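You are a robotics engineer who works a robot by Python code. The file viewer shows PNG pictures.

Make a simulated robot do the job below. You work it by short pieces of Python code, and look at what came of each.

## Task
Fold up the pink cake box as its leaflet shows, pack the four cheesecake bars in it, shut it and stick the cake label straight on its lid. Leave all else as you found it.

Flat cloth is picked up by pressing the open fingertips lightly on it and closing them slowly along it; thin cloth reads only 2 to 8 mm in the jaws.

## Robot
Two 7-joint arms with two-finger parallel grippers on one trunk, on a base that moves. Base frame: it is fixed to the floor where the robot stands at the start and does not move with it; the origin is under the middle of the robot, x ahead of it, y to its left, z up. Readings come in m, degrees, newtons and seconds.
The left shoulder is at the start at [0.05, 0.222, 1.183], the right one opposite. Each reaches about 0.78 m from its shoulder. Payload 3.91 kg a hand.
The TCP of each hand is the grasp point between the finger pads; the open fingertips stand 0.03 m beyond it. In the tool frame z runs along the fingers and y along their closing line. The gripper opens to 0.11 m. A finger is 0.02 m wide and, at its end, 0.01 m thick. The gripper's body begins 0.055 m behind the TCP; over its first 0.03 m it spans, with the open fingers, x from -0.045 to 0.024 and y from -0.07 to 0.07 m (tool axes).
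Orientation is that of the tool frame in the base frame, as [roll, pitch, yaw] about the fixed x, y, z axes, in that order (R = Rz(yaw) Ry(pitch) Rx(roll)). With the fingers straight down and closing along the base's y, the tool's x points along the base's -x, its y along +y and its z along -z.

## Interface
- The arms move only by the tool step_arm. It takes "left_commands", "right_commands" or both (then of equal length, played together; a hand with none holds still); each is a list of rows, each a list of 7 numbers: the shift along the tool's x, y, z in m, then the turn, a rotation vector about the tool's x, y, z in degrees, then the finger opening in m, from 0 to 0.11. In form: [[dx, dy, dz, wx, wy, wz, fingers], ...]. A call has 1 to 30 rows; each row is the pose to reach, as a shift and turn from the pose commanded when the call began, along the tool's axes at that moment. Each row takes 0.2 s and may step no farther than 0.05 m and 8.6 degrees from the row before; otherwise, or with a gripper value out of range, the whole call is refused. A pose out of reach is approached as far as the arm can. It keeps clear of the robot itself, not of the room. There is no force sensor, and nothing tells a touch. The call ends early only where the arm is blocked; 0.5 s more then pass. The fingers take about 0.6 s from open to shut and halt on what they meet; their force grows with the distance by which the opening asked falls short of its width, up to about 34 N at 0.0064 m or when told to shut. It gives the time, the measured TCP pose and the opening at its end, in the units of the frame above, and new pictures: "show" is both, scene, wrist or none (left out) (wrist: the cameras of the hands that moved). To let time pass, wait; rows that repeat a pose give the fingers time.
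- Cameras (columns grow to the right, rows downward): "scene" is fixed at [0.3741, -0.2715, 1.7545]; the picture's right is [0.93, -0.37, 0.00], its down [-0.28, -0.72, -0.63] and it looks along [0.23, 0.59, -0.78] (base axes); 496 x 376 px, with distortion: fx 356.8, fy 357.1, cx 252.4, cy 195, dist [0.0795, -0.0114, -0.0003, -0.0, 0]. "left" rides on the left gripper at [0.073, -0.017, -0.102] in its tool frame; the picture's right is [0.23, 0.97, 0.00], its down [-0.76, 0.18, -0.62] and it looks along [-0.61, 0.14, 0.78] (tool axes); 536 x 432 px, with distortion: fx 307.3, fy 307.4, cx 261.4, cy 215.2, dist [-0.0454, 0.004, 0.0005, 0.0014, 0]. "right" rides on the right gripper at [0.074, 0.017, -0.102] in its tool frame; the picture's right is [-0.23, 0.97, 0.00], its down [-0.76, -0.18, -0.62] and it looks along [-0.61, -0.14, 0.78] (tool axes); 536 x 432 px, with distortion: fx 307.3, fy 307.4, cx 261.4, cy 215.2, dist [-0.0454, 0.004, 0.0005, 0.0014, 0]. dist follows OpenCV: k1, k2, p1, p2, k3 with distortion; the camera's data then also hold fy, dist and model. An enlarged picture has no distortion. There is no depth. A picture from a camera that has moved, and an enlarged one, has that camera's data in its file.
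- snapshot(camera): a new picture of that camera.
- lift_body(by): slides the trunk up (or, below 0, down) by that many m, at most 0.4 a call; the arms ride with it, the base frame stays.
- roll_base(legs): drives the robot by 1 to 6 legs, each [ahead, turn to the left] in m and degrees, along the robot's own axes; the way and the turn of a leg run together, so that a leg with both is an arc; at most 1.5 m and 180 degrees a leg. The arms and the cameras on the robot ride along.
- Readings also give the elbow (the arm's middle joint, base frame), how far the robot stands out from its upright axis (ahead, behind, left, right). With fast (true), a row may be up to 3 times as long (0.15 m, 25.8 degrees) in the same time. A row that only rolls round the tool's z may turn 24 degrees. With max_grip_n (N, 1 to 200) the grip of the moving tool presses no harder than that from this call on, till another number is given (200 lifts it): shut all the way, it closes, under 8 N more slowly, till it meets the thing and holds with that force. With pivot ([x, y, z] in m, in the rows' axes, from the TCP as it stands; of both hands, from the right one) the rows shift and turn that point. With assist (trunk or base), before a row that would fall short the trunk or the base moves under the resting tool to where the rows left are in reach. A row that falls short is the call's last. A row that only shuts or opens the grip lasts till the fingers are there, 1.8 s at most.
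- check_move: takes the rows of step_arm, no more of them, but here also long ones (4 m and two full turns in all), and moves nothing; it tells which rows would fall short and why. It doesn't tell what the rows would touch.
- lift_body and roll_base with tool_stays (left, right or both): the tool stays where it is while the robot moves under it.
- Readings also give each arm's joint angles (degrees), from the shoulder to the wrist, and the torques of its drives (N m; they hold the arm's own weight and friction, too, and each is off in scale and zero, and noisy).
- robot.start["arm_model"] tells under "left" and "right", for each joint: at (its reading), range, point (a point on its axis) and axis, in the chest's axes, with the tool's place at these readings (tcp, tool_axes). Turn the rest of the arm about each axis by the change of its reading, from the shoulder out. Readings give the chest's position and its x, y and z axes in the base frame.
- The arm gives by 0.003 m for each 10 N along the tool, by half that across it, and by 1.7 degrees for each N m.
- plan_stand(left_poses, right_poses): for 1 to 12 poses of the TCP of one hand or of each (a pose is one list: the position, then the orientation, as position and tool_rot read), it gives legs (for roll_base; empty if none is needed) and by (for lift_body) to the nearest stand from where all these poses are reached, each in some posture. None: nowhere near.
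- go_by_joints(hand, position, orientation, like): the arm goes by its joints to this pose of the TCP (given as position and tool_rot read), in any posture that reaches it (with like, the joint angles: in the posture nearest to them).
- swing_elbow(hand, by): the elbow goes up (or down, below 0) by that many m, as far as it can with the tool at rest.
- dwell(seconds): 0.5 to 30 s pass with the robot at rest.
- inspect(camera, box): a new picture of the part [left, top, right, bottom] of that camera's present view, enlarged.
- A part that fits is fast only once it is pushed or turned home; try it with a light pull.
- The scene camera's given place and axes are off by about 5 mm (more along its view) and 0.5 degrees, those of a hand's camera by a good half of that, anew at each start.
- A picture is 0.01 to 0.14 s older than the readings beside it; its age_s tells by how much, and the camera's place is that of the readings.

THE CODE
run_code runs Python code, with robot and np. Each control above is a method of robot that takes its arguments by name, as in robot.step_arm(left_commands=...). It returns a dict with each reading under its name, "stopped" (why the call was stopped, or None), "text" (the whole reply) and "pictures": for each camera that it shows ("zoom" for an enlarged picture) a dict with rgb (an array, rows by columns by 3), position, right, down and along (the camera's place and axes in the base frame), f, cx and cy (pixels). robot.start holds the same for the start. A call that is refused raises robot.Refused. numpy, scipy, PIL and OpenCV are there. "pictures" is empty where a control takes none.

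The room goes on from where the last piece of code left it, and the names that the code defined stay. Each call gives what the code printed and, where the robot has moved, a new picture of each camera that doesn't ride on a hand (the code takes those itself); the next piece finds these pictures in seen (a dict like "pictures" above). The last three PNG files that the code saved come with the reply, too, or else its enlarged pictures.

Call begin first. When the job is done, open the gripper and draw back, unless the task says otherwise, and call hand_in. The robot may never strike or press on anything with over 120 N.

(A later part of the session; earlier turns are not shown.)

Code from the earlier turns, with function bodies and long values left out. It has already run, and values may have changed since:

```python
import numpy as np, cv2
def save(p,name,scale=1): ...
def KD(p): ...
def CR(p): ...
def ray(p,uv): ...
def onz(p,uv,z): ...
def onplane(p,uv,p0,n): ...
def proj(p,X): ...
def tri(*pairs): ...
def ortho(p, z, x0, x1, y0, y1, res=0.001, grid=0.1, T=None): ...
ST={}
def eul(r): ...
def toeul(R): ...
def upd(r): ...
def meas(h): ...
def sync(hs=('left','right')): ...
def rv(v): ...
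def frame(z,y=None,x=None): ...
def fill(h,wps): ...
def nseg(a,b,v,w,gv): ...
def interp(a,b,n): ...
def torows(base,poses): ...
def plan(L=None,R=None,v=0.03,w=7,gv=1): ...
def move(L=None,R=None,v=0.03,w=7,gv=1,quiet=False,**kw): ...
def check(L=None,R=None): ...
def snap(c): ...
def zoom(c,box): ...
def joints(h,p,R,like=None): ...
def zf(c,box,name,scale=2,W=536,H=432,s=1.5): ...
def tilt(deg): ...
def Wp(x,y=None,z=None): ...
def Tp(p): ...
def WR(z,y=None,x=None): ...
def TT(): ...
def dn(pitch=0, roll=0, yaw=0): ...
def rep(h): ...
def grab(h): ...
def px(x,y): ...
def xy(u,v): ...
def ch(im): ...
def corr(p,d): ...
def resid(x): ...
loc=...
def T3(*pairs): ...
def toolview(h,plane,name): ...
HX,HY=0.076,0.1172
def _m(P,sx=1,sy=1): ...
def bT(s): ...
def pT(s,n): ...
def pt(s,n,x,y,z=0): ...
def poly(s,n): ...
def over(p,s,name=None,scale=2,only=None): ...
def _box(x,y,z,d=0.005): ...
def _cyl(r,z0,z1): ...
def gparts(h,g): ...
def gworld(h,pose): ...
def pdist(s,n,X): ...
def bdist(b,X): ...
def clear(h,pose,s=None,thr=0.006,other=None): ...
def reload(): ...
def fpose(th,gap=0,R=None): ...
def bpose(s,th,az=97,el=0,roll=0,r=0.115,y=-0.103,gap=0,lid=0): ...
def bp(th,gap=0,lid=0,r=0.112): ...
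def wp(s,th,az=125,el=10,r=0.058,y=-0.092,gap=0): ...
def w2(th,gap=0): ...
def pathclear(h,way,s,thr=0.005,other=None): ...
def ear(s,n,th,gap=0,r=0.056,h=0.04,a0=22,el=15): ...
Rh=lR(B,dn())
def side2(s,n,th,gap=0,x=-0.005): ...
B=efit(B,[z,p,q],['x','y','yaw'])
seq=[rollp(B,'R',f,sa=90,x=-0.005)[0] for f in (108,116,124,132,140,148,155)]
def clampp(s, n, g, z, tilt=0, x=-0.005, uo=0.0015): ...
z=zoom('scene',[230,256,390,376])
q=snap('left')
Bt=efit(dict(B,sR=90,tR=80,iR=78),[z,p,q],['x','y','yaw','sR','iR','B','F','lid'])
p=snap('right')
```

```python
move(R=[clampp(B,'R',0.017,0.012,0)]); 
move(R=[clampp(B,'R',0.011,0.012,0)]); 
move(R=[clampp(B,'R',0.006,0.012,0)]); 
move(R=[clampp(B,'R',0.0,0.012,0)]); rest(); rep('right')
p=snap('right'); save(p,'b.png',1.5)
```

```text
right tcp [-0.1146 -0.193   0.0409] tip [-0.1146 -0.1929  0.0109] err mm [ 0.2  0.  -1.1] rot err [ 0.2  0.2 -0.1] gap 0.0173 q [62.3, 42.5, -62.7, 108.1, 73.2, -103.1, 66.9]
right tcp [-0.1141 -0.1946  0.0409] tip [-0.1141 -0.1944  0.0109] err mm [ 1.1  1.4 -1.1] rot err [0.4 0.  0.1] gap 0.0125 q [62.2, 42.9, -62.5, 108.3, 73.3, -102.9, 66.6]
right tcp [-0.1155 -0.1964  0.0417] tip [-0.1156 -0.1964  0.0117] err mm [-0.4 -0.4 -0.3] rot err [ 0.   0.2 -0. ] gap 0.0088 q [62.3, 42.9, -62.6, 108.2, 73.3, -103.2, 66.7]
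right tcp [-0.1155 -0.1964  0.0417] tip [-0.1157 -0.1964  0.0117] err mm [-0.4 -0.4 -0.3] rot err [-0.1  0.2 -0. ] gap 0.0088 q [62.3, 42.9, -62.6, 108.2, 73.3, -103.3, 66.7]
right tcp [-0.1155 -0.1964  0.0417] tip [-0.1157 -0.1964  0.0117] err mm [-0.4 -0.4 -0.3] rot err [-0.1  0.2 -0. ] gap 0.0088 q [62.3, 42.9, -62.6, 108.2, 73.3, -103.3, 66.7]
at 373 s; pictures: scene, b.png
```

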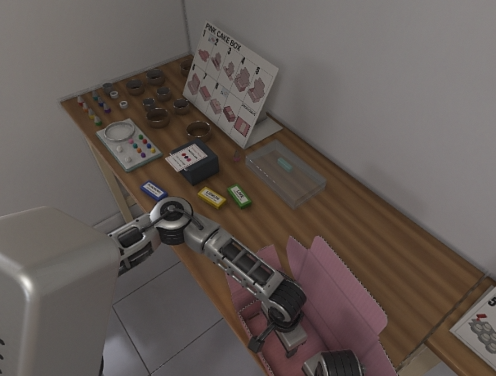

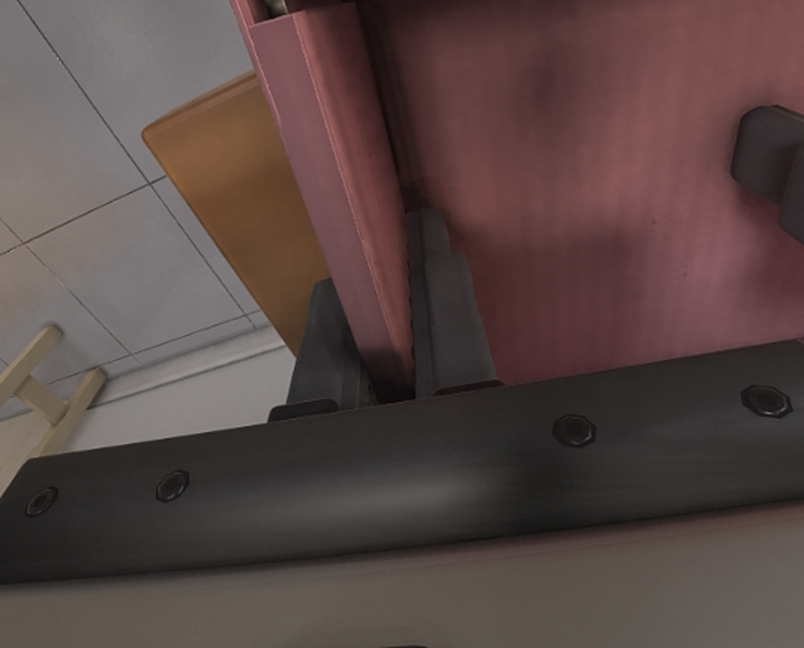

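```python
move(R=[clampp(B,'R',0.0072,0.012,0)]); rest(1)
move(R=[clampp(B,'R',0.0125,0.012,0,uo=0.002)]); rest(0.5)
p=snap('right'); save(p,'a.png',1.5)
move(R=[clampp(B,'R',0.04,0.012,0,uo=0.010)]); rest(1)
p=snap('right'); save(p,'b.png',1.5)
z=zat('right',loc(B,-0.04,-0.11,0.003),110); save(z,'c.png',1.5)
```

```text
right tcp [-0.1155 -0.1964  0.0417] tip [-0.1157 -0.1964  0.0117] err mm [-0.4 -0.4 -0.3] rot err [-0.1  0.2 -0. ] gap 0.0088 q [62.3, 42.9, -62.6, 108.2, 73.3, -103.3, 66.7]
right tcp [-0.1144 -0.1953  0.0404] tip [-0.1145 -0.1954  0.0104] err mm [ 0.7  0.4 -1.6] rot err [-0.1  0.1 -0. ] gap 0.013 q [62.3, 42.7, -62.7, 108.3, 73.1, -103.2, 66.8]
right tcp [-0.1138 -0.1919  0.0407] tip [-0.1139 -0.1919  0.0107] err mm [ 0.6 -1.8 -1.3] rot err [-0.1  0.1  0.1] gap 0.0398 q [62.5, 41.7, -62.9, 107.9, 72.9, -103.4, 67.3]
at 377 s; pictures: scene, a.png, b.png, c.png
```

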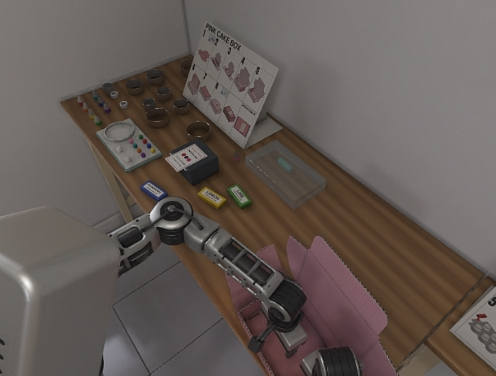

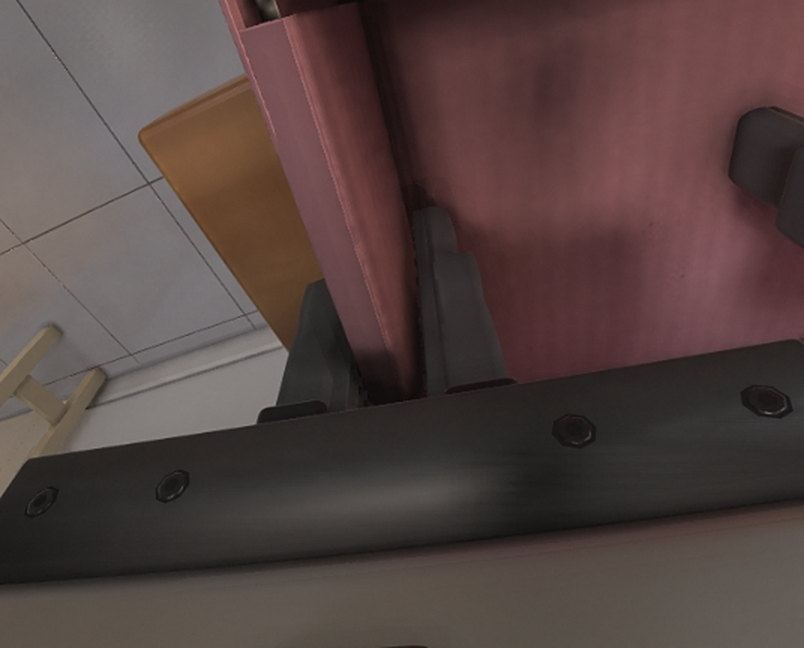

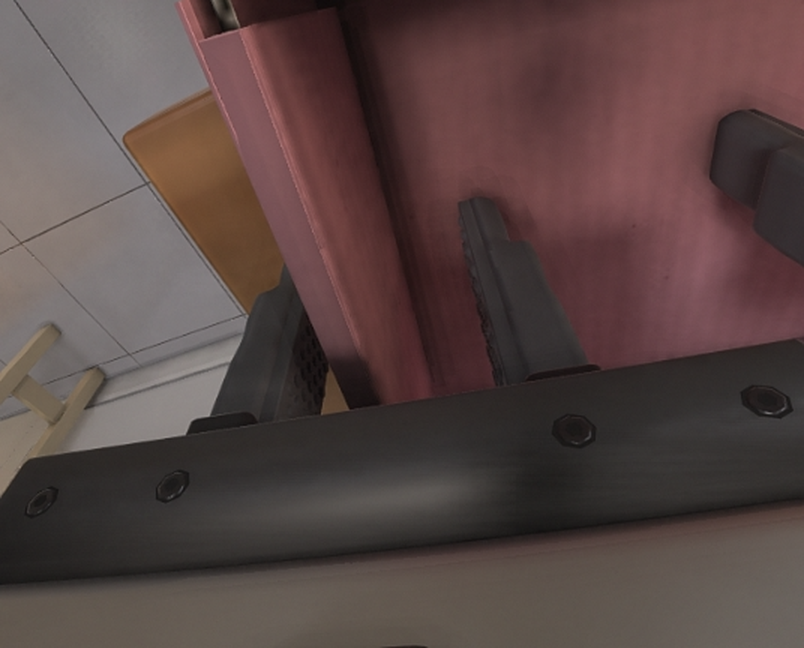

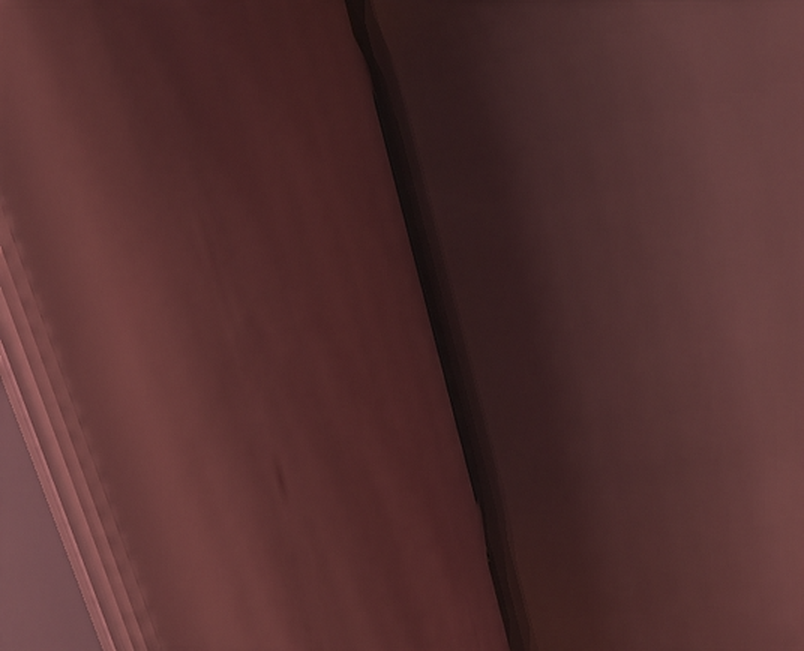

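```python
B.update(sR=86,tR=80,iR=100,eFR=90,eBR=90)
move(R=[clampp(B,'R',0.05,0.012,0,uo=0.02)])
move(R=[clampp(B,'R',0.05,0.11,0,uo=0.02)])
p=snap('right'); z=zoom('scene',[280,290,390,376]); save(p,'a.png',1.5); save(z,'b.png',1.5)
move(R=[tip(loc(B,-0.13,-0.125,0.09),lR(B,dn(35,0,0)),0.11)],v=0.02)
p2=snap('right'); save(p2,'c.png',1.5)
```

```text
right tcp [-0.1154 -0.1954  0.0415] tip [-0.1154 -0.1954  0.0115] err mm [-0.3 -0.4 -0.5] rot err [ 0. -0. -0.] gap 0.0501 q [62.3, 42.7, -62.6, 108.2, 73.0, -103.2, 66.8]
right tcp [-0.1153 -0.1941  0.1383] tip [-0.1153 -0.1942  0.1083] err mm [-0.3  0.9 -1.7] rot err [-0.1  0.  -0. ] gap 0.0501 q [83.3, 44.3, -71.0, 107.6, 89.8, -105.2, 70.6]
NOTE ['right hand out of reach, approached as far as the arm can: row 6 (row 6: joint 4 at its end (1 is at the shoulder); short by 0.017 m and 4.0 degrees)']
STOPPED None
Traceback (most recent call last):
  File "code86", line 6, in <module>
    move(R=[tip(loc(B,-0.13,-0.125,0.09),lR(B,dn(35,0,0)),0.11)],v=0.02)
    ~~~~^^^^^^^^^^^^^^^^^^^^^^^^^^^^^^^^^^^^^^^^^^^^^^^^^^^^^^^^^^^^^^^^
RuntimeError: move stopped
at 381 s; pictures: scene, a.png, b.png
```

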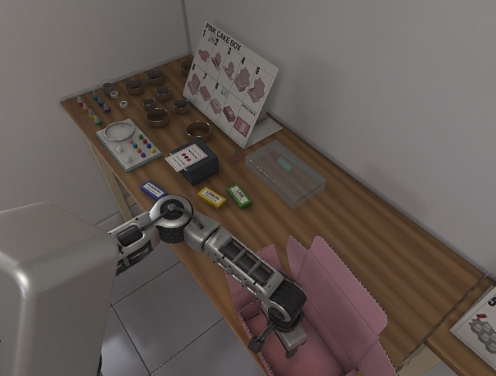

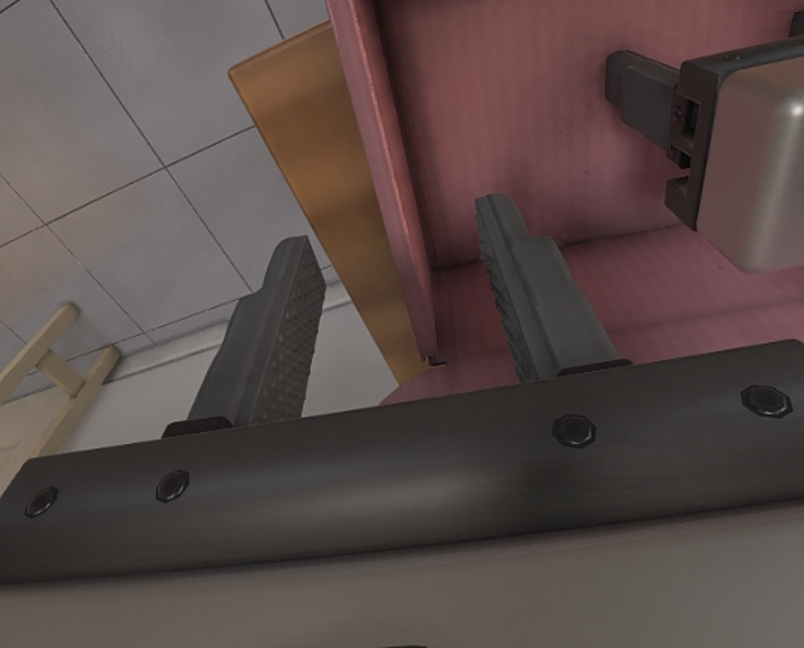

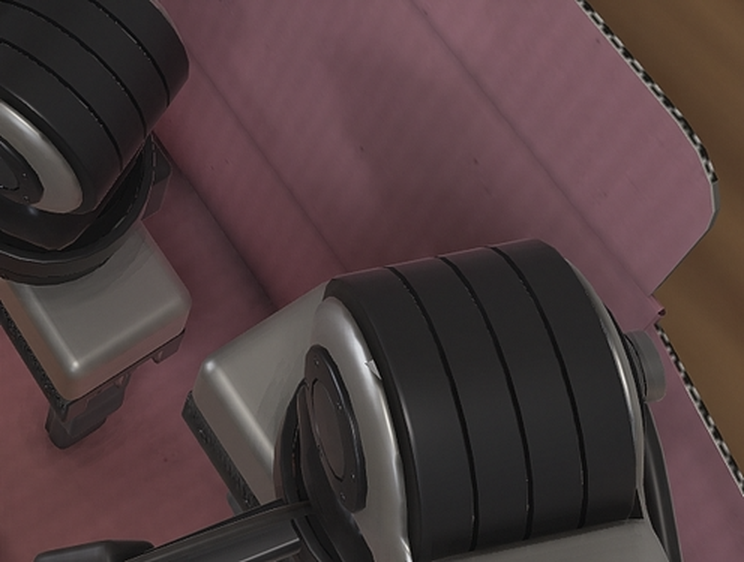

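```python
rep('right'); p2=snap('right'); save(p2,'c.png',1.5)
move(R=[tip([-0.17,-0.33,0.13],dn(0,0,-20),0.11)])
move(L=[tip(loc(B,-0.012,0.035,0.03),Rh,0.07),tip(loc(B,-0.012,0.02,0.10),Rh,0.07)])
Rv=lR(B,dn(0,-15,-60))
way=[tip(loc(B,-0.015,-0.03,0.10),lR(B,dn(0,0,-40)),0.11),tip(loc(B,-0.01,-0.06,0.09),lR(B,dn(0,-10,-85)),0.11)]
print(pathclear('left',way,B,thr=0.008)); check(L=way)
```

```text
right tcp [-0.205  -0.191   0.1237] tip [-0.1938 -0.1926  0.0959] err mm [0. 0. 0.] rot err [0. 0. 0.] gap 0.0948 q [83.5, 53.7, -77.3, 144.0, 71.5, -100.1, 94.7]
right tcp [-0.1711 -0.3298  0.1588] tip [-0.1712 -0.3298  0.1288] err mm [-1.1  0.2 -1.2] rot err [0.1 0.2 0.3] gap 0.1102 q [84.7, 72.4, -69.1, 117.7, 96.3, -104.7, 65.8]
left tcp [-0.1032 -0.0629  0.1313] tip [-0.1033 -0.0629  0.1013] err mm [0.5 0.2 1.3] rot err [0.  0.3 0.1] gap 0.0701 q [98.1, 4.8, -92.1, 81.0, 98.4, -90.1, 68.4]
0
every row is in reach
at 384 s; pictures: scene, c.png
```

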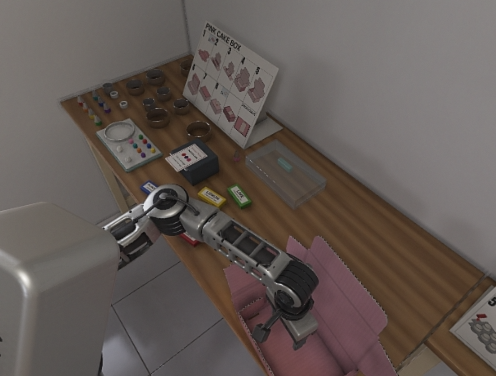

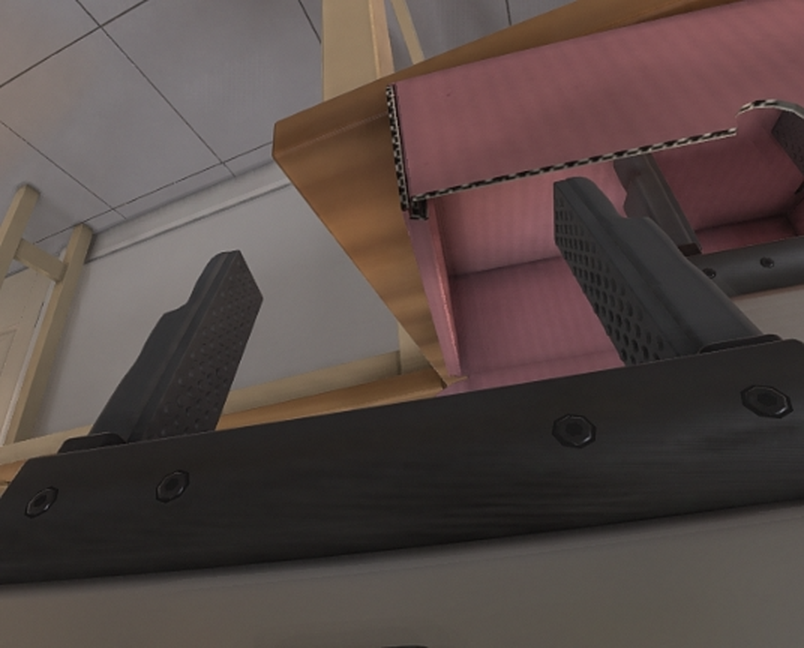

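```python
move(L=way); rest()
p=snap('left'); save(p,'a.png',1.5)
z=zat('left',loc(B,-0.04,-0.11,0.005),90); save(z,'b.png',1.5)
z=zat('left',loc(B,0.04,-0.11,0.005),90); save(z,'c.png',1.5)
```

```text
left tcp [-0.1109 -0.1375  0.1209] tip [-0.1116 -0.1426  0.0913] err mm [ 1.1 -0.   1.4] rot err [ 0.1 -0.1 -0.1] gap 0.11 q [92.4, -3.2, -86.6, 73.8, 95.1, -84.6, -16.1]
at 387 s; pictures: scene, a.png, b.png, c.png
```

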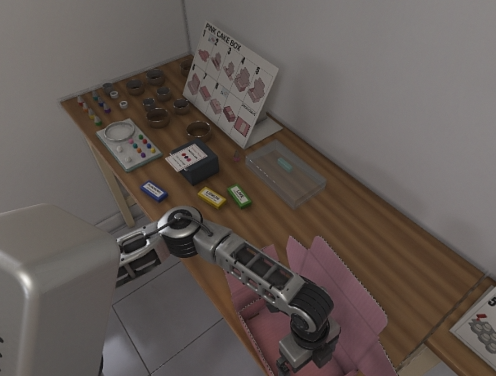

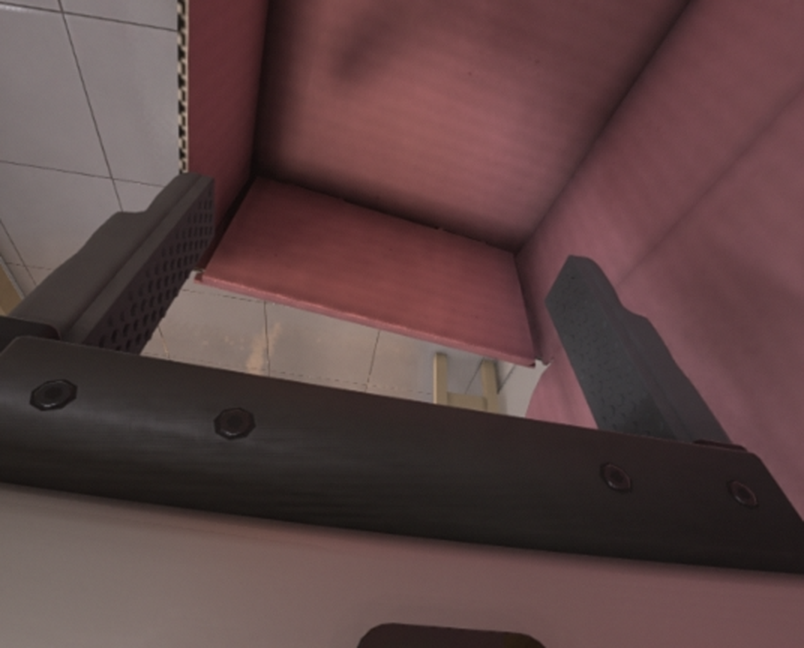

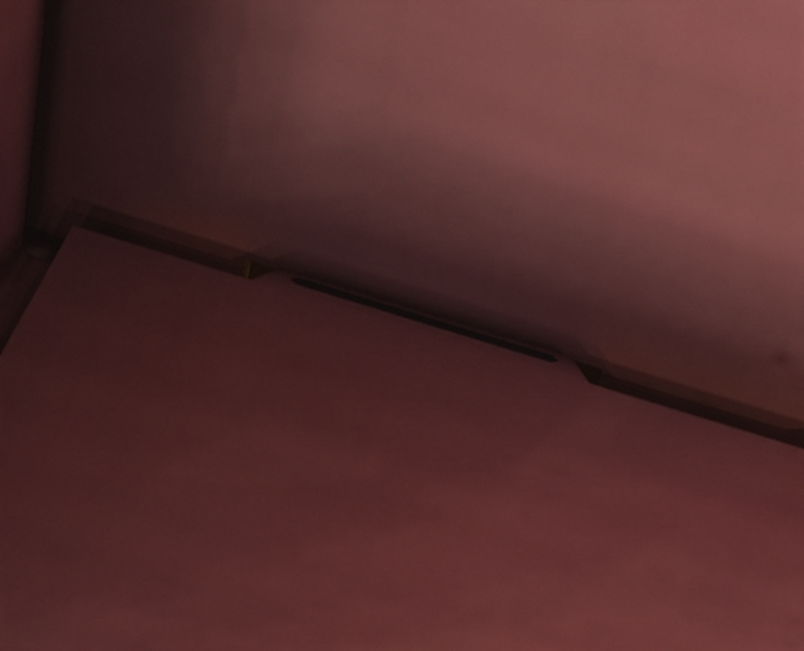

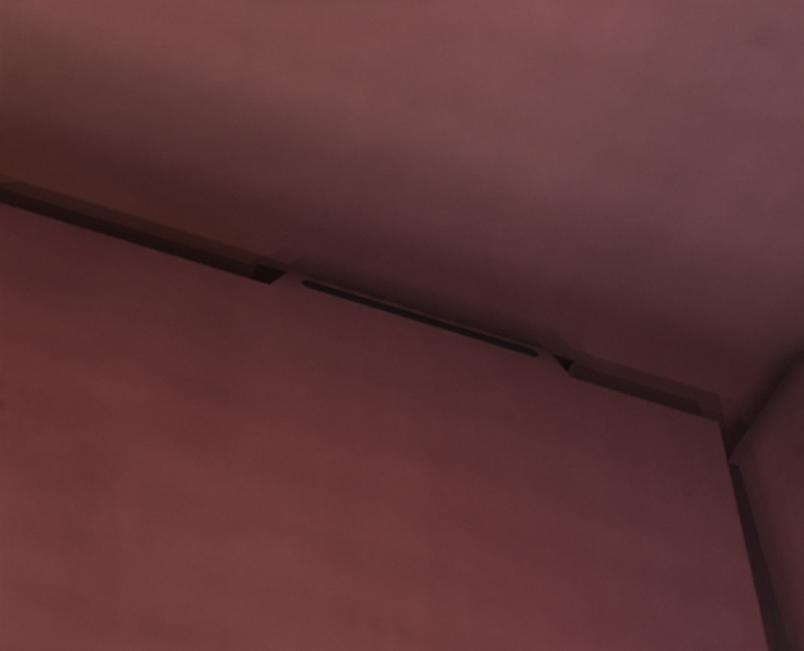

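```python
B=efit(dict(B,sR=89,tR=80,iR=100),[p,zoom('scene',[205,220,425,376])],['x','y','yaw','B','F','lid'])
move(L=[tip(loc(B,-0.015,0.0,0.11),lR(B,dn(0,0,-40)),0.07),tip(loc(B,-0.012,0.04,0.11),Rh,0.07)])
Rv=lR(B,hz(15,12))
way=[tip([-0.20,-0.30,0.11],dn(25,0,-20),0.11),tip(loc(B,-0.10,-0.125,0.075),lR(B,dn(50,0,0)),0.11)]
print(pathclear('right',way,B,thr=0.008)); check(R=way)
```

```text
{'x': -0.0938, 'y': -0.0837, 'yaw': -7.7, 'B': 87.8, 'F': 88.1, 'lid': -4.2} n 922 med 0.45
left tcp [-0.0999 -0.0414  0.1398] tip [-0.1    -0.0414  0.1098] err mm [ 0.4  1.1 -0.2] rot err [ 0.   0.1 -0.2] gap 0.0701 q [100.3, 8.7, -92.9, 84.0, 100.4, -89.6, 67.1]
0
right hand would fall short: row 1, 2 (row 1: joint 4 at its end (1 is at the shoulder); short by 0.007 m and 3.0 degrees; the last pose is in reach with the trunk moved by -0.25 m; with assist the robot looks for a place from which the rows are in reach)
at 390 s; pictures: scene, 482_zoom.png
```

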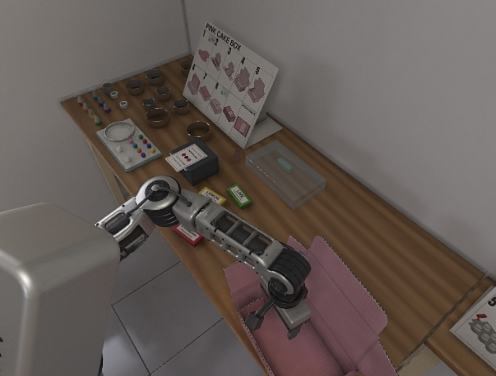

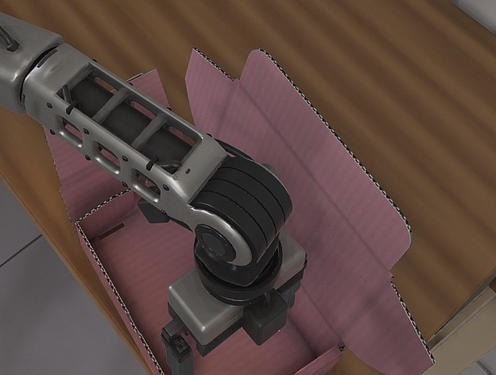

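```python
way=[tip([-0.21,-0.27,0.11],dn(5,0,-10),0.11),tip(loc(B,-0.10,-0.125,0.07),lR(B,dn(12,0,0)),0.11)]
print(pathclear('right',way,B,thr=0.008)); r=check(R=way); assert 'every' in r['text']
move(R=way); rest()
p=snap('right'); save(p,'a.png',1.5)
z=zat('right',loc(B,-0.074,-0.114,0.072),90); save(z,'b.png',1.5); over(z,dict(B,sR=90,tR=90,iR=90),'c.png',1.5,only=['sR','tR','iR','F']);
```

```text
0
every row is in reach
right tcp [-0.2158 -0.1924  0.0983] tip [-0.2097 -0.1931  0.0689] err mm [-0.  1. -1.] rot err [ 0.2  0.2 -0.1] gap 0.1102 q [79.5, 55.1, -77.4, 140.2, 77.2, -97.3, 90.7]
at 393 s; pictures: scene, a.png, b.png, c.png
```

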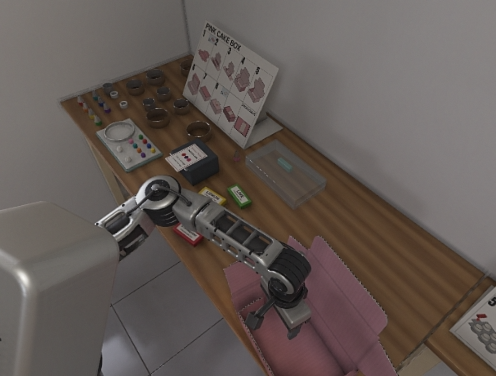

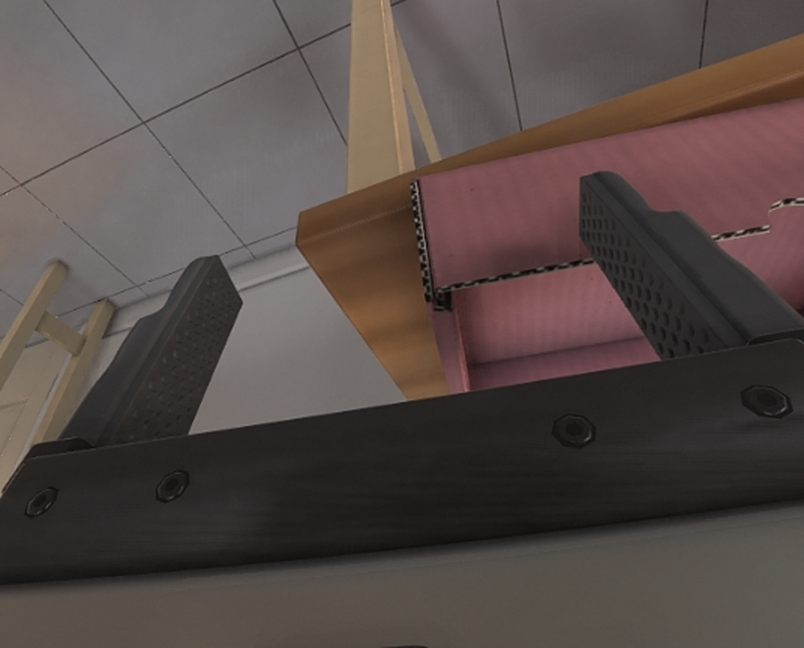

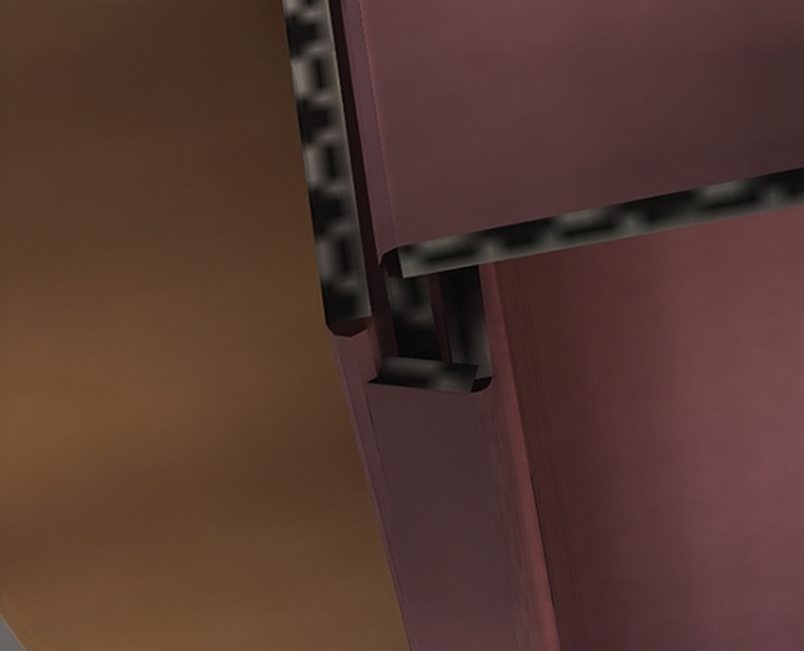

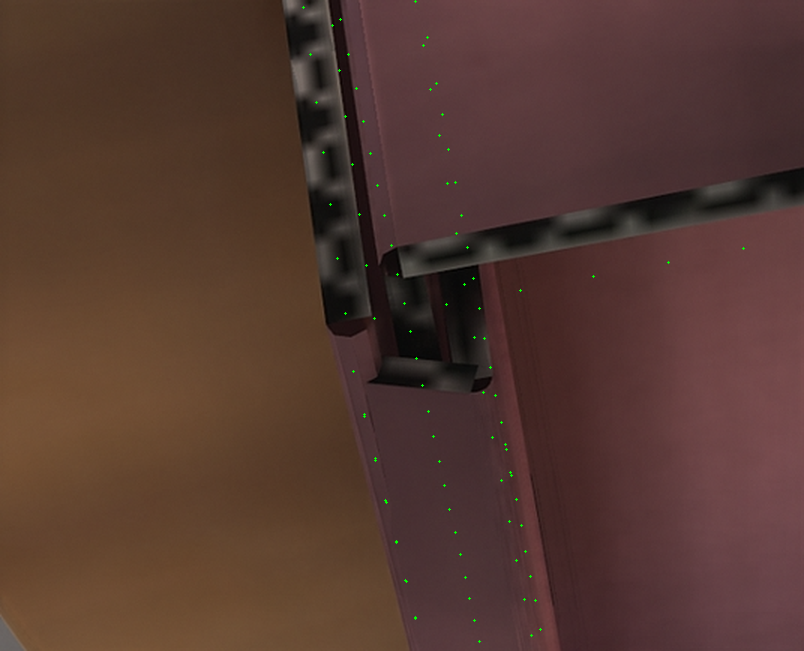

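```python
Rh=lR(B,dn())
move(R=[tip(loc(B,-0.10,-0.12,0.11),Rh,0.0),tip(loc(B,0.0,-0.113,0.10),Rh,0.0)]); resync('right')
move(R=[tip(loc(B,0.0,-0.113,0.088),Rh,0.0)])
for zc in np.arange(0.085,0.0715,-0.0015):
    move(R=[tip(loc(B,0.0,-0.113,zc),Rh,0.0)],quiet=True); print(round(zc,4),tippos('right'),ST['right_joint torques'][:4])
p=snap('right'); save(p,'a.png',1.5)
move(R=[tip(loc(B,0.0,-0.113,0.10),Rh,0.0)])
move(R=[tip(loc(B,-0.10,-0.125,0.10),lR(B,dn(12,0,0)),0.11),tip(loc(B,-0.10,-0.125,0.07),lR(B,dn(12,0,0)),0.11)]); rest()
z=zat('right',loc(B,-0.074,-0.114,0.072),90); save(z,'b.png',1.5)
```

```text
right tcp [-0.1086 -0.1948  0.1299] tip [-0.1087 -0.1947  0.0999] err mm [ 0.3  0.9 -0.1] rot err [ 0.1  0.2 -0. ] gap 0.0001 q [83.5, 44.5, -73.8, 106.6, 89.0, -102.5, 69.2]
right tcp [-0.1095 -0.1962  0.118 ] tip [-0.1096 -0.1961  0.088 ] err mm [-0.7 -0.4  0. ] rot err [ 0.   0.1 -0.1] gap 0.0001 q [82.1, 45.0, -74.4, 107.2, 87.6, -101.2, 69.1]
0.085 [-0.1087 -0.1957  0.086 ] [12.08, 0.3, 5.22, 0.94]
0.0835 [-0.1086 -0.196   0.0834] [12.32, 0.48, 5.24, 0.91]
0.082 [-0.1099 -0.1949  0.0815] [12.4, 0.55, 5.02, 0.84]
0.0805 [-0.1086 -0.1959  0.0813] [12.09, 0.52, 5.07, 1.34]
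0.079 [-0.1086 -0.1956  0.0804] [12.11, 0.68, 5.24, 0.71]
0.0775 [-0.1094 -0.1953  0.0793] [11.1, 0.35, 4.61, 0.77]
0.076 [-0.1094 -0.1952  0.0791] [9.06, 0.17, 3.75, 0.66]
0.0745 [-0.1094 -0.1952  0.079 ] [8.41, 0.01, 3.19, 0.56]
0.073 [-0.1094 -0.1952  0.0789] [7.41, -0.24, 1.99, 0.52]
0.0715 [-0.1093 -0.1952  0.0788] [6.17, -0.2, 1.25, 0.53]
right tcp [-0.1104 -0.1948  0.1301] tip [-0.1104 -0.1948  0.1001] err mm [-1.5  0.9  0.1] rot err [ 0.   0.1 -0.1] gap 0.0001 q [85.6, 44.9, -75.5, 106.6, 90.4, -101.9, 69.4]
right tcp [-0.2168 -0.1942  0.0987] tip [-0.2105 -0.195   0.0694] err mm [-1.  -0.8 -0.6] rot err [ 0.1 -0.1 -0.1] gap 0.11 q [80.3, 55.3, -76.5, 140.5, 78.7, -98.0, 90.9]
at 403 s; pictures: scene, a.png, b.png
```

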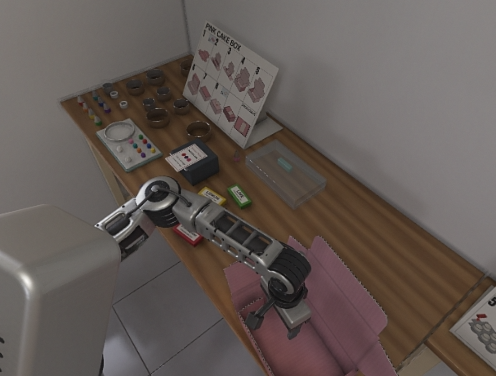

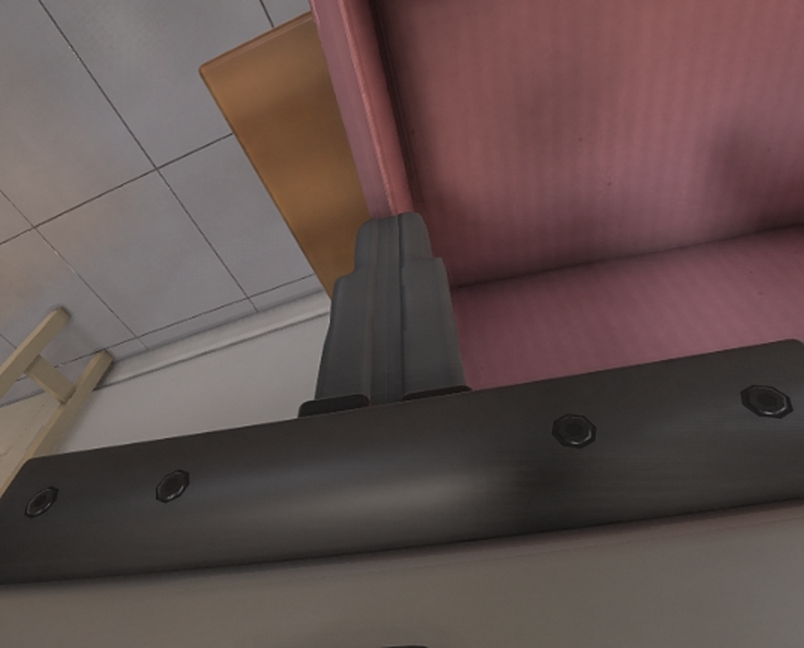

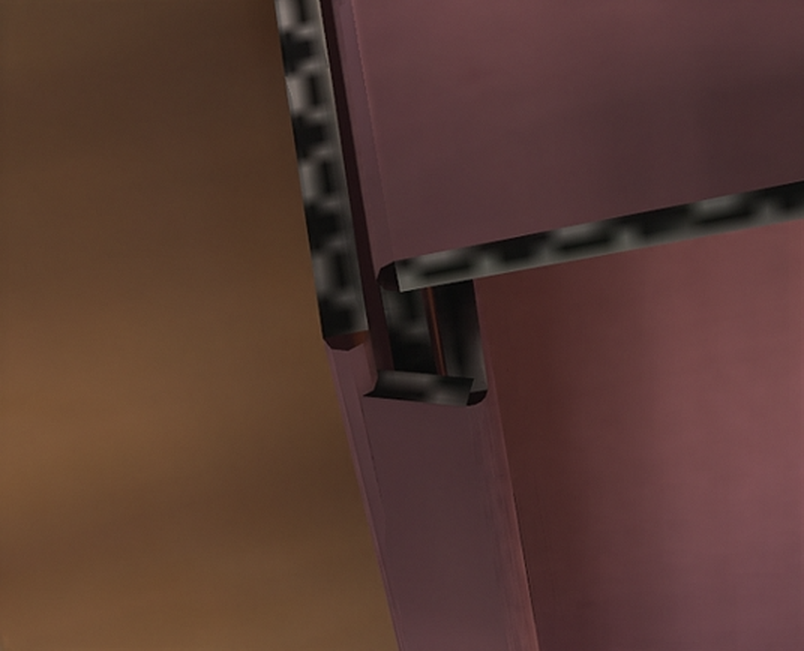

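```python
move(R=[tip([-0.21,-0.27,0.11],dn(5,0,-10),0.11),tip([-0.17,-0.34,0.13],dn(0,0,-20),0.11)])
B.update(sR=90,tR=70,iR=110)
Rv=lR(B,dn(0,-30,-90))
way=[tip(loc(B,-0.012,-0.02,0.10),lR(B,dn(0,-5,-50)),0.0),tip(loc(B,-0.005,-0.07,0.09),lR(B,dn(0,-15,-90)),0.0),tip(loc(B,-0.005,-0.09,0.04),Rv,0.0)]
print(pathclear('left',way,B,thr=0.006)); r=check(L=way); assert 'every' in r['text']
move(L=way); rest()
p=snap('left'); save(p,'a.png',1.5)
zA=zat('left',loc(B,-0.04,-0.11,0.004),100); save(zA,'b.png',1.5)
zB=zat('left',loc(B,0.04,-0.11,0.004),100); save(zB,'c.png',1.5)
print(Tp(p['position'])-loc(B,0.04,-0.11,0.004))
```

```text
right tcp [-0.169  -0.3379  0.1613] tip [-0.1691 -0.3378  0.1313] err mm [1.  2.1 1.3] rot err [0.3 0.1 0.2] gap 0.11 q [82.9, 73.5, -67.2, 116.9, 95.9, -105.1, 63.6]
0
every row is in reach
left tcp [-0.1088 -0.1575  0.0682] tip [-0.111  -0.1724  0.0423] err mm [-0.  -0.1  2.2] rot err [-0.2  0.3 -0.3] gap 0.0 q [78.9, 4.1, -84.6, 79.0, 91.4, -65.0, -26.5]
[-0.0401  0.1509  0.1138]
at 409 s; pictures: scene, a.png, b.png, c.png
```

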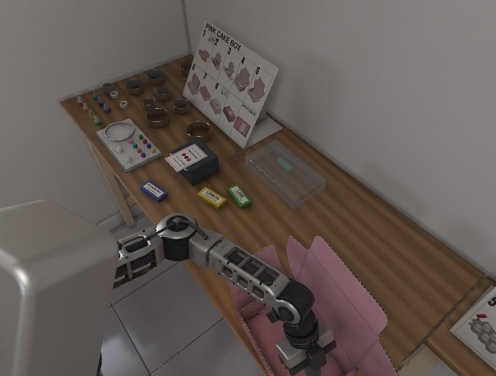

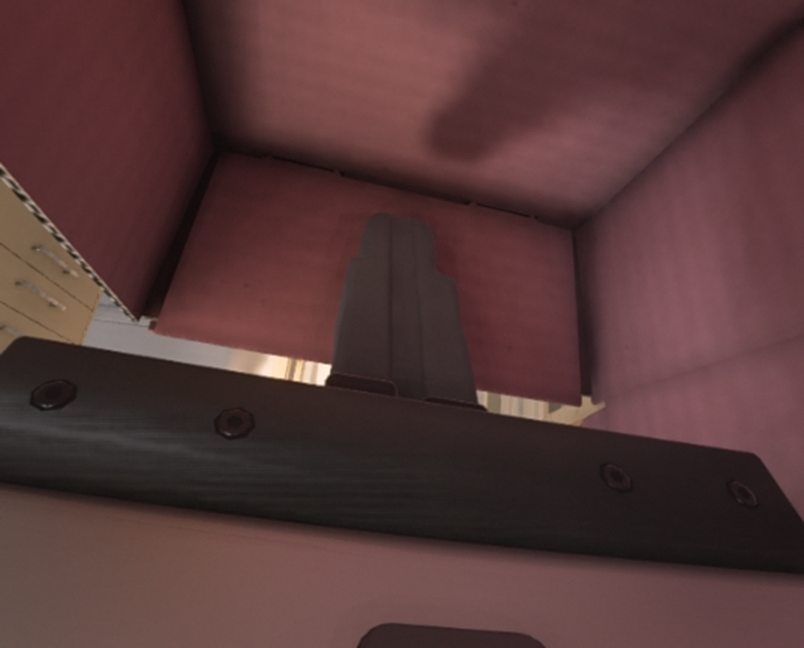

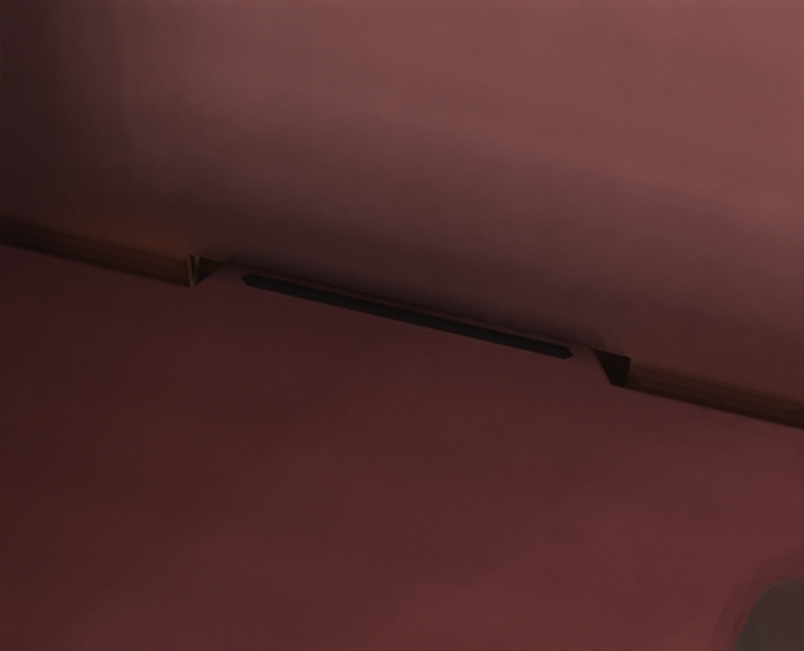

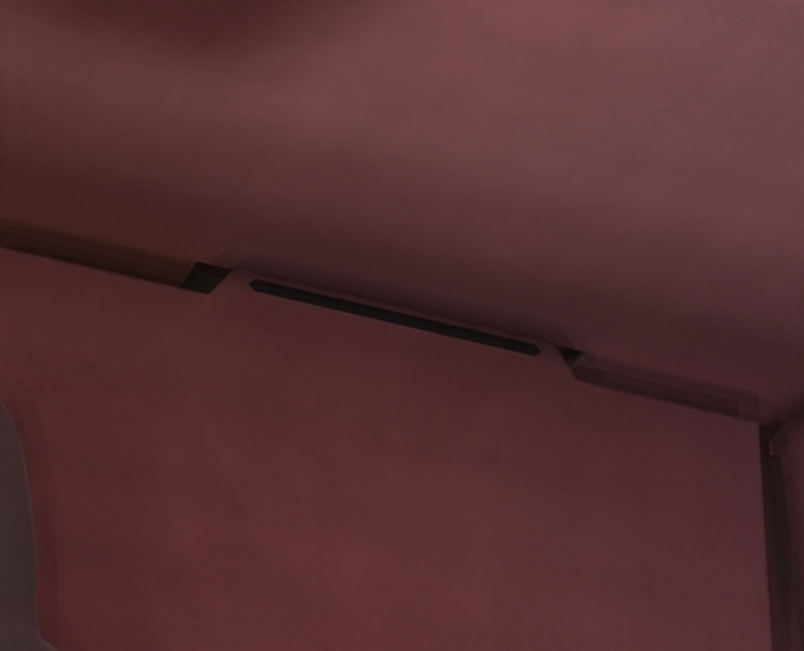

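```python
move(L=[tip(loc(B,-0.005,-0.07,0.09),lR(B,dn(0,-15,-90)),0.0),tip(loc(B,-0.012,-0.02,0.11),lR(B,dn(0,-5,-50)),0.0),tip(loc(B,-0.02,0.05,0.15),lR(B,dn(0,0,20)),0.0)])
way=[tip(loc(B,-0.015,0.16,0.15),lR(B,dn(0,25,80)),0.0)]
print(pathclear('left',way,B,thr=0.01)); r=check(L=way); assert 'every' in r['text']
move(L=way); rest()
p=snap('left'); z=zoom('scene',[205,220,425,376]); B=efit(B,[p,z],['x','y','yaw','sL','tL']); over(p,B,'a.png',1.5)
P_=pt(B,'iL',0.04,0.271); zt=zat('left',P_,90); save(zt,'b.png',1.5)
T=TT()@pT(B,'iL'); save(ortho(zt,0.00125,0.015,0.065,0.255,0.285,res=0.00005,grid=0.005,T=T),'c.png')
```

```text
left tcp [-0.1062 -0.0312  0.181 ] tip [-0.1062 -0.0312  0.151 ] err mm [0.8 0.3 1. ] rot err [0.  0.  0.1] gap 0.0 q [104.8, 10.6, -91.5, 85.6, 104.4, -92.3, 87.3]
0
every row is in reach
left tcp [-0.0868  0.0654  0.179 ] tip [-0.0852  0.0779  0.1518] err mm [2.3 1.1 1.8] rot err [-0.1  0.2  0.2] gap 0.0 q [115.4, 10.9, -109.2, 86.9, 104.5, -100.6, 141.6]
{'x': -0.0939, 'y': -0.0852, 'yaw': -7.8, 'sL': 51.2, 'tL': 11.6} n 721 med 0.60
at 416 s; pictures: scene, a.png, b.png, c.png
```

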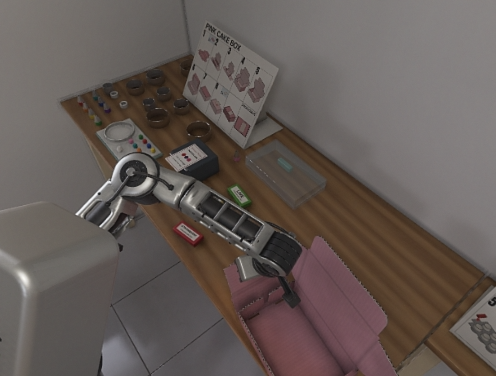

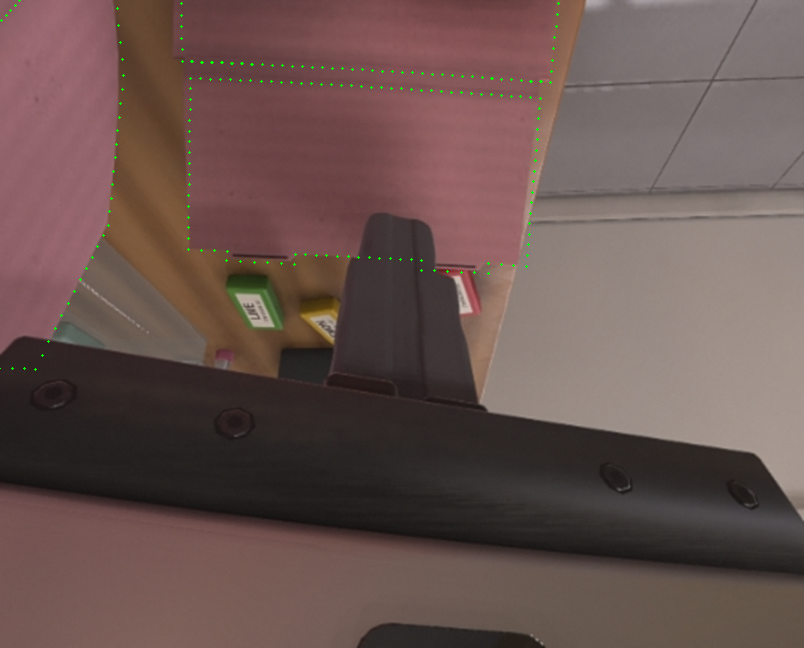

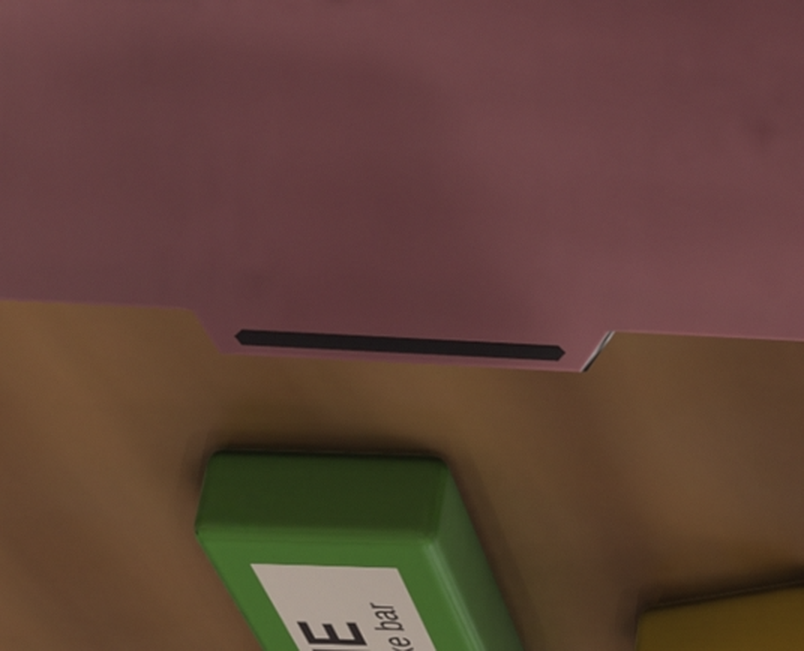

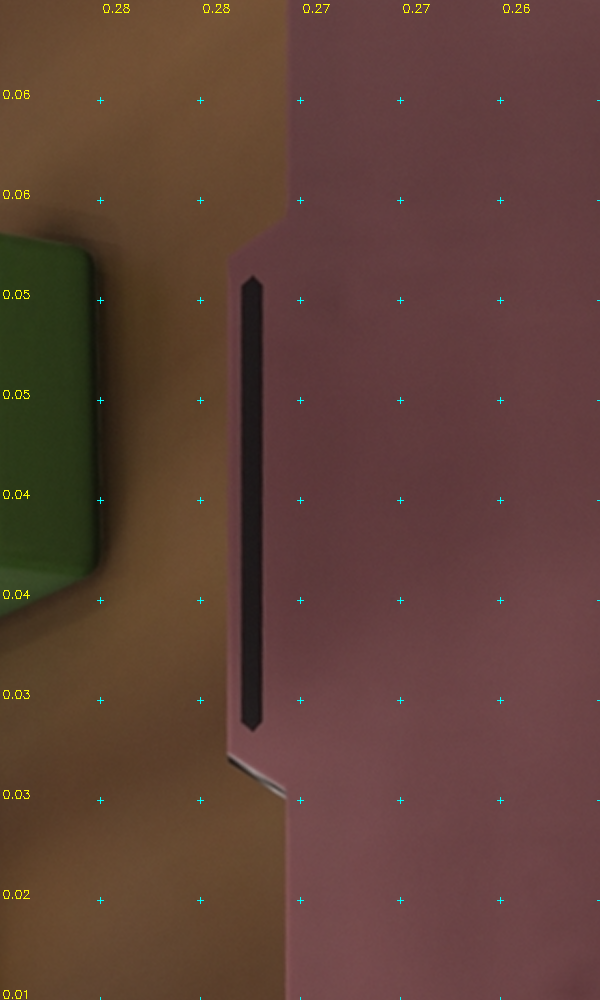

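```python
B.update(sL=55,tL=3)
Rh=lR(B,dn())
move(L=[tip(loc(B,-0.015,0.05,0.15),lR(B,dn(0,0,20)),0.07),tip(loc(B,-0.012,0.035,0.12),Rh,0.07),tip(loc(B,-0.012,0.035,0.02),Rh,0.07)]); resync('left')
p=snap('left'); z=zoom('scene',[205,220,425,376]); B=efit(B,[p,z],['x','y','yaw','B','F','lid'])
move(L=[tip(loc(B,-0.012,0.035,0.006),Rh,0.07),tip(loc(B,-0.012,0.035,-0.001),Rh,0.07)],v=0.006)
move(R=[tip(loc(B,-0.04,-0.17,0.12),Rh,0.04),clampp(B,'R',0.035,0.11,0,uo=0.013)]); resync('right')
move(R=[clampp(B,'R',0.035,0.014,0,uo=0.013)])
move(R=[clampp(B,'R',0.016,0.014,-1,uo=0.004)])
def cl(g,z,tilt,uo=0.0013):
    P_=clampp(B,'R',0.011,z,tilt,uo=uo+0.0012); return (P_[0],P_[1],g)
move(R=[cl(0.0,0.014,-1)]); rest(); rep('right')
move(R=[cl(0.0,0.014,-3)]); rest(); rep('right')
p=snap('right'); save(p,'a.png',1.5)
```

```text
left tcp [-0.0995 -0.0475  0.0511] tip [-0.0996 -0.0477  0.0211] err mm [1.5 1.4 1.1] rot err [-0.3  0.2  0.2] gap 0.0696 q [94.5, 6.7, -101.9, 83.5, 96.2, -79.1, 68.0]
{'x': -0.0948, 'y': -0.0843, 'yaw': -7.8, 'B': 87.2, 'F': 88.5, 'lid': -3.6} n 836 med 0.43
left tcp [-0.1022 -0.0486  0.0333] tip [-0.102  -0.0486  0.0033] err mm [-0.3 -0.7  4.3] rot err [-0.  -0.3 -0.2] gap 0.0699 q [92.7, 6.5, -103.0, 83.6, 94.0, -77.6, 68.2]
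right tcp [-0.1148 -0.1949  0.1396] tip [-0.115  -0.1948  0.1096] err mm [ 0.3  0.3 -0.4] rot err [ 0.1  0.3 -0.2] gap 0.0351 q [84.4, 44.6, -72.7, 107.5, 90.5, -104.1, 70.4]
right tcp [-0.116  -0.1953  0.0443] tip [-0.1159 -0.1955  0.0143] err mm [-0.9 -0.1  0.3] rot err [-0.3 -0.2  0. ] gap 0.0351 q [73.7, 45.8, -77.9, 108.4, 79.2, -94.1, 69.0]
right tcp [-0.1157 -0.1956  0.0445] tip [-0.1156 -0.1962  0.0145] err mm [-0.6 -0.4  0.6] rot err [-0.2 -0.4  0. ] gap 0.0156 q [74.0, 45.5, -78.1, 108.4, 78.8, -94.6, 69.3]
right tcp [-0.1156 -0.1953  0.0446] tip [-0.1155 -0.1955  0.0146] err mm [-0.4  0.9  0.7] rot err [ 0.5 -0.5  0. ] gap 0.0087 q [73.8, 45.7, -77.9, 108.5, 78.9, -94.2, 69.1]
right tcp [-0.1156 -0.1953  0.0446] tip [-0.1155 -0.1955  0.0146] err mm [-0.4  0.9  0.7] rot err [ 0.5 -0.5  0. ] gap 0.0086 q [73.8, 45.8, -77.9, 108.5, 78.9, -94.2, 69.1]
right tcp [-0.1156 -0.1953  0.0446] tip [-0.1155 -0.1958  0.0146] err mm [-0.5 -0.1  0.9] rot err [ 2.  -0.7 -0. ] gap 0.0087 q [73.9, 45.5, -78.0, 108.4, 78.8, -94.5, 69.2]
right tcp [-0.1156 -0.1953  0.0446] tip [-0.1155 -0.1958  0.0146] err mm [-0.5 -0.1  0.9] rot err [ 1.9 -0.7 -0.1] gap 0.0087 q [73.9, 45.5, -78.0, 108.4, 78.8, -94.5, 69.3]
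at 428 s; pictures: scene, a.png
```

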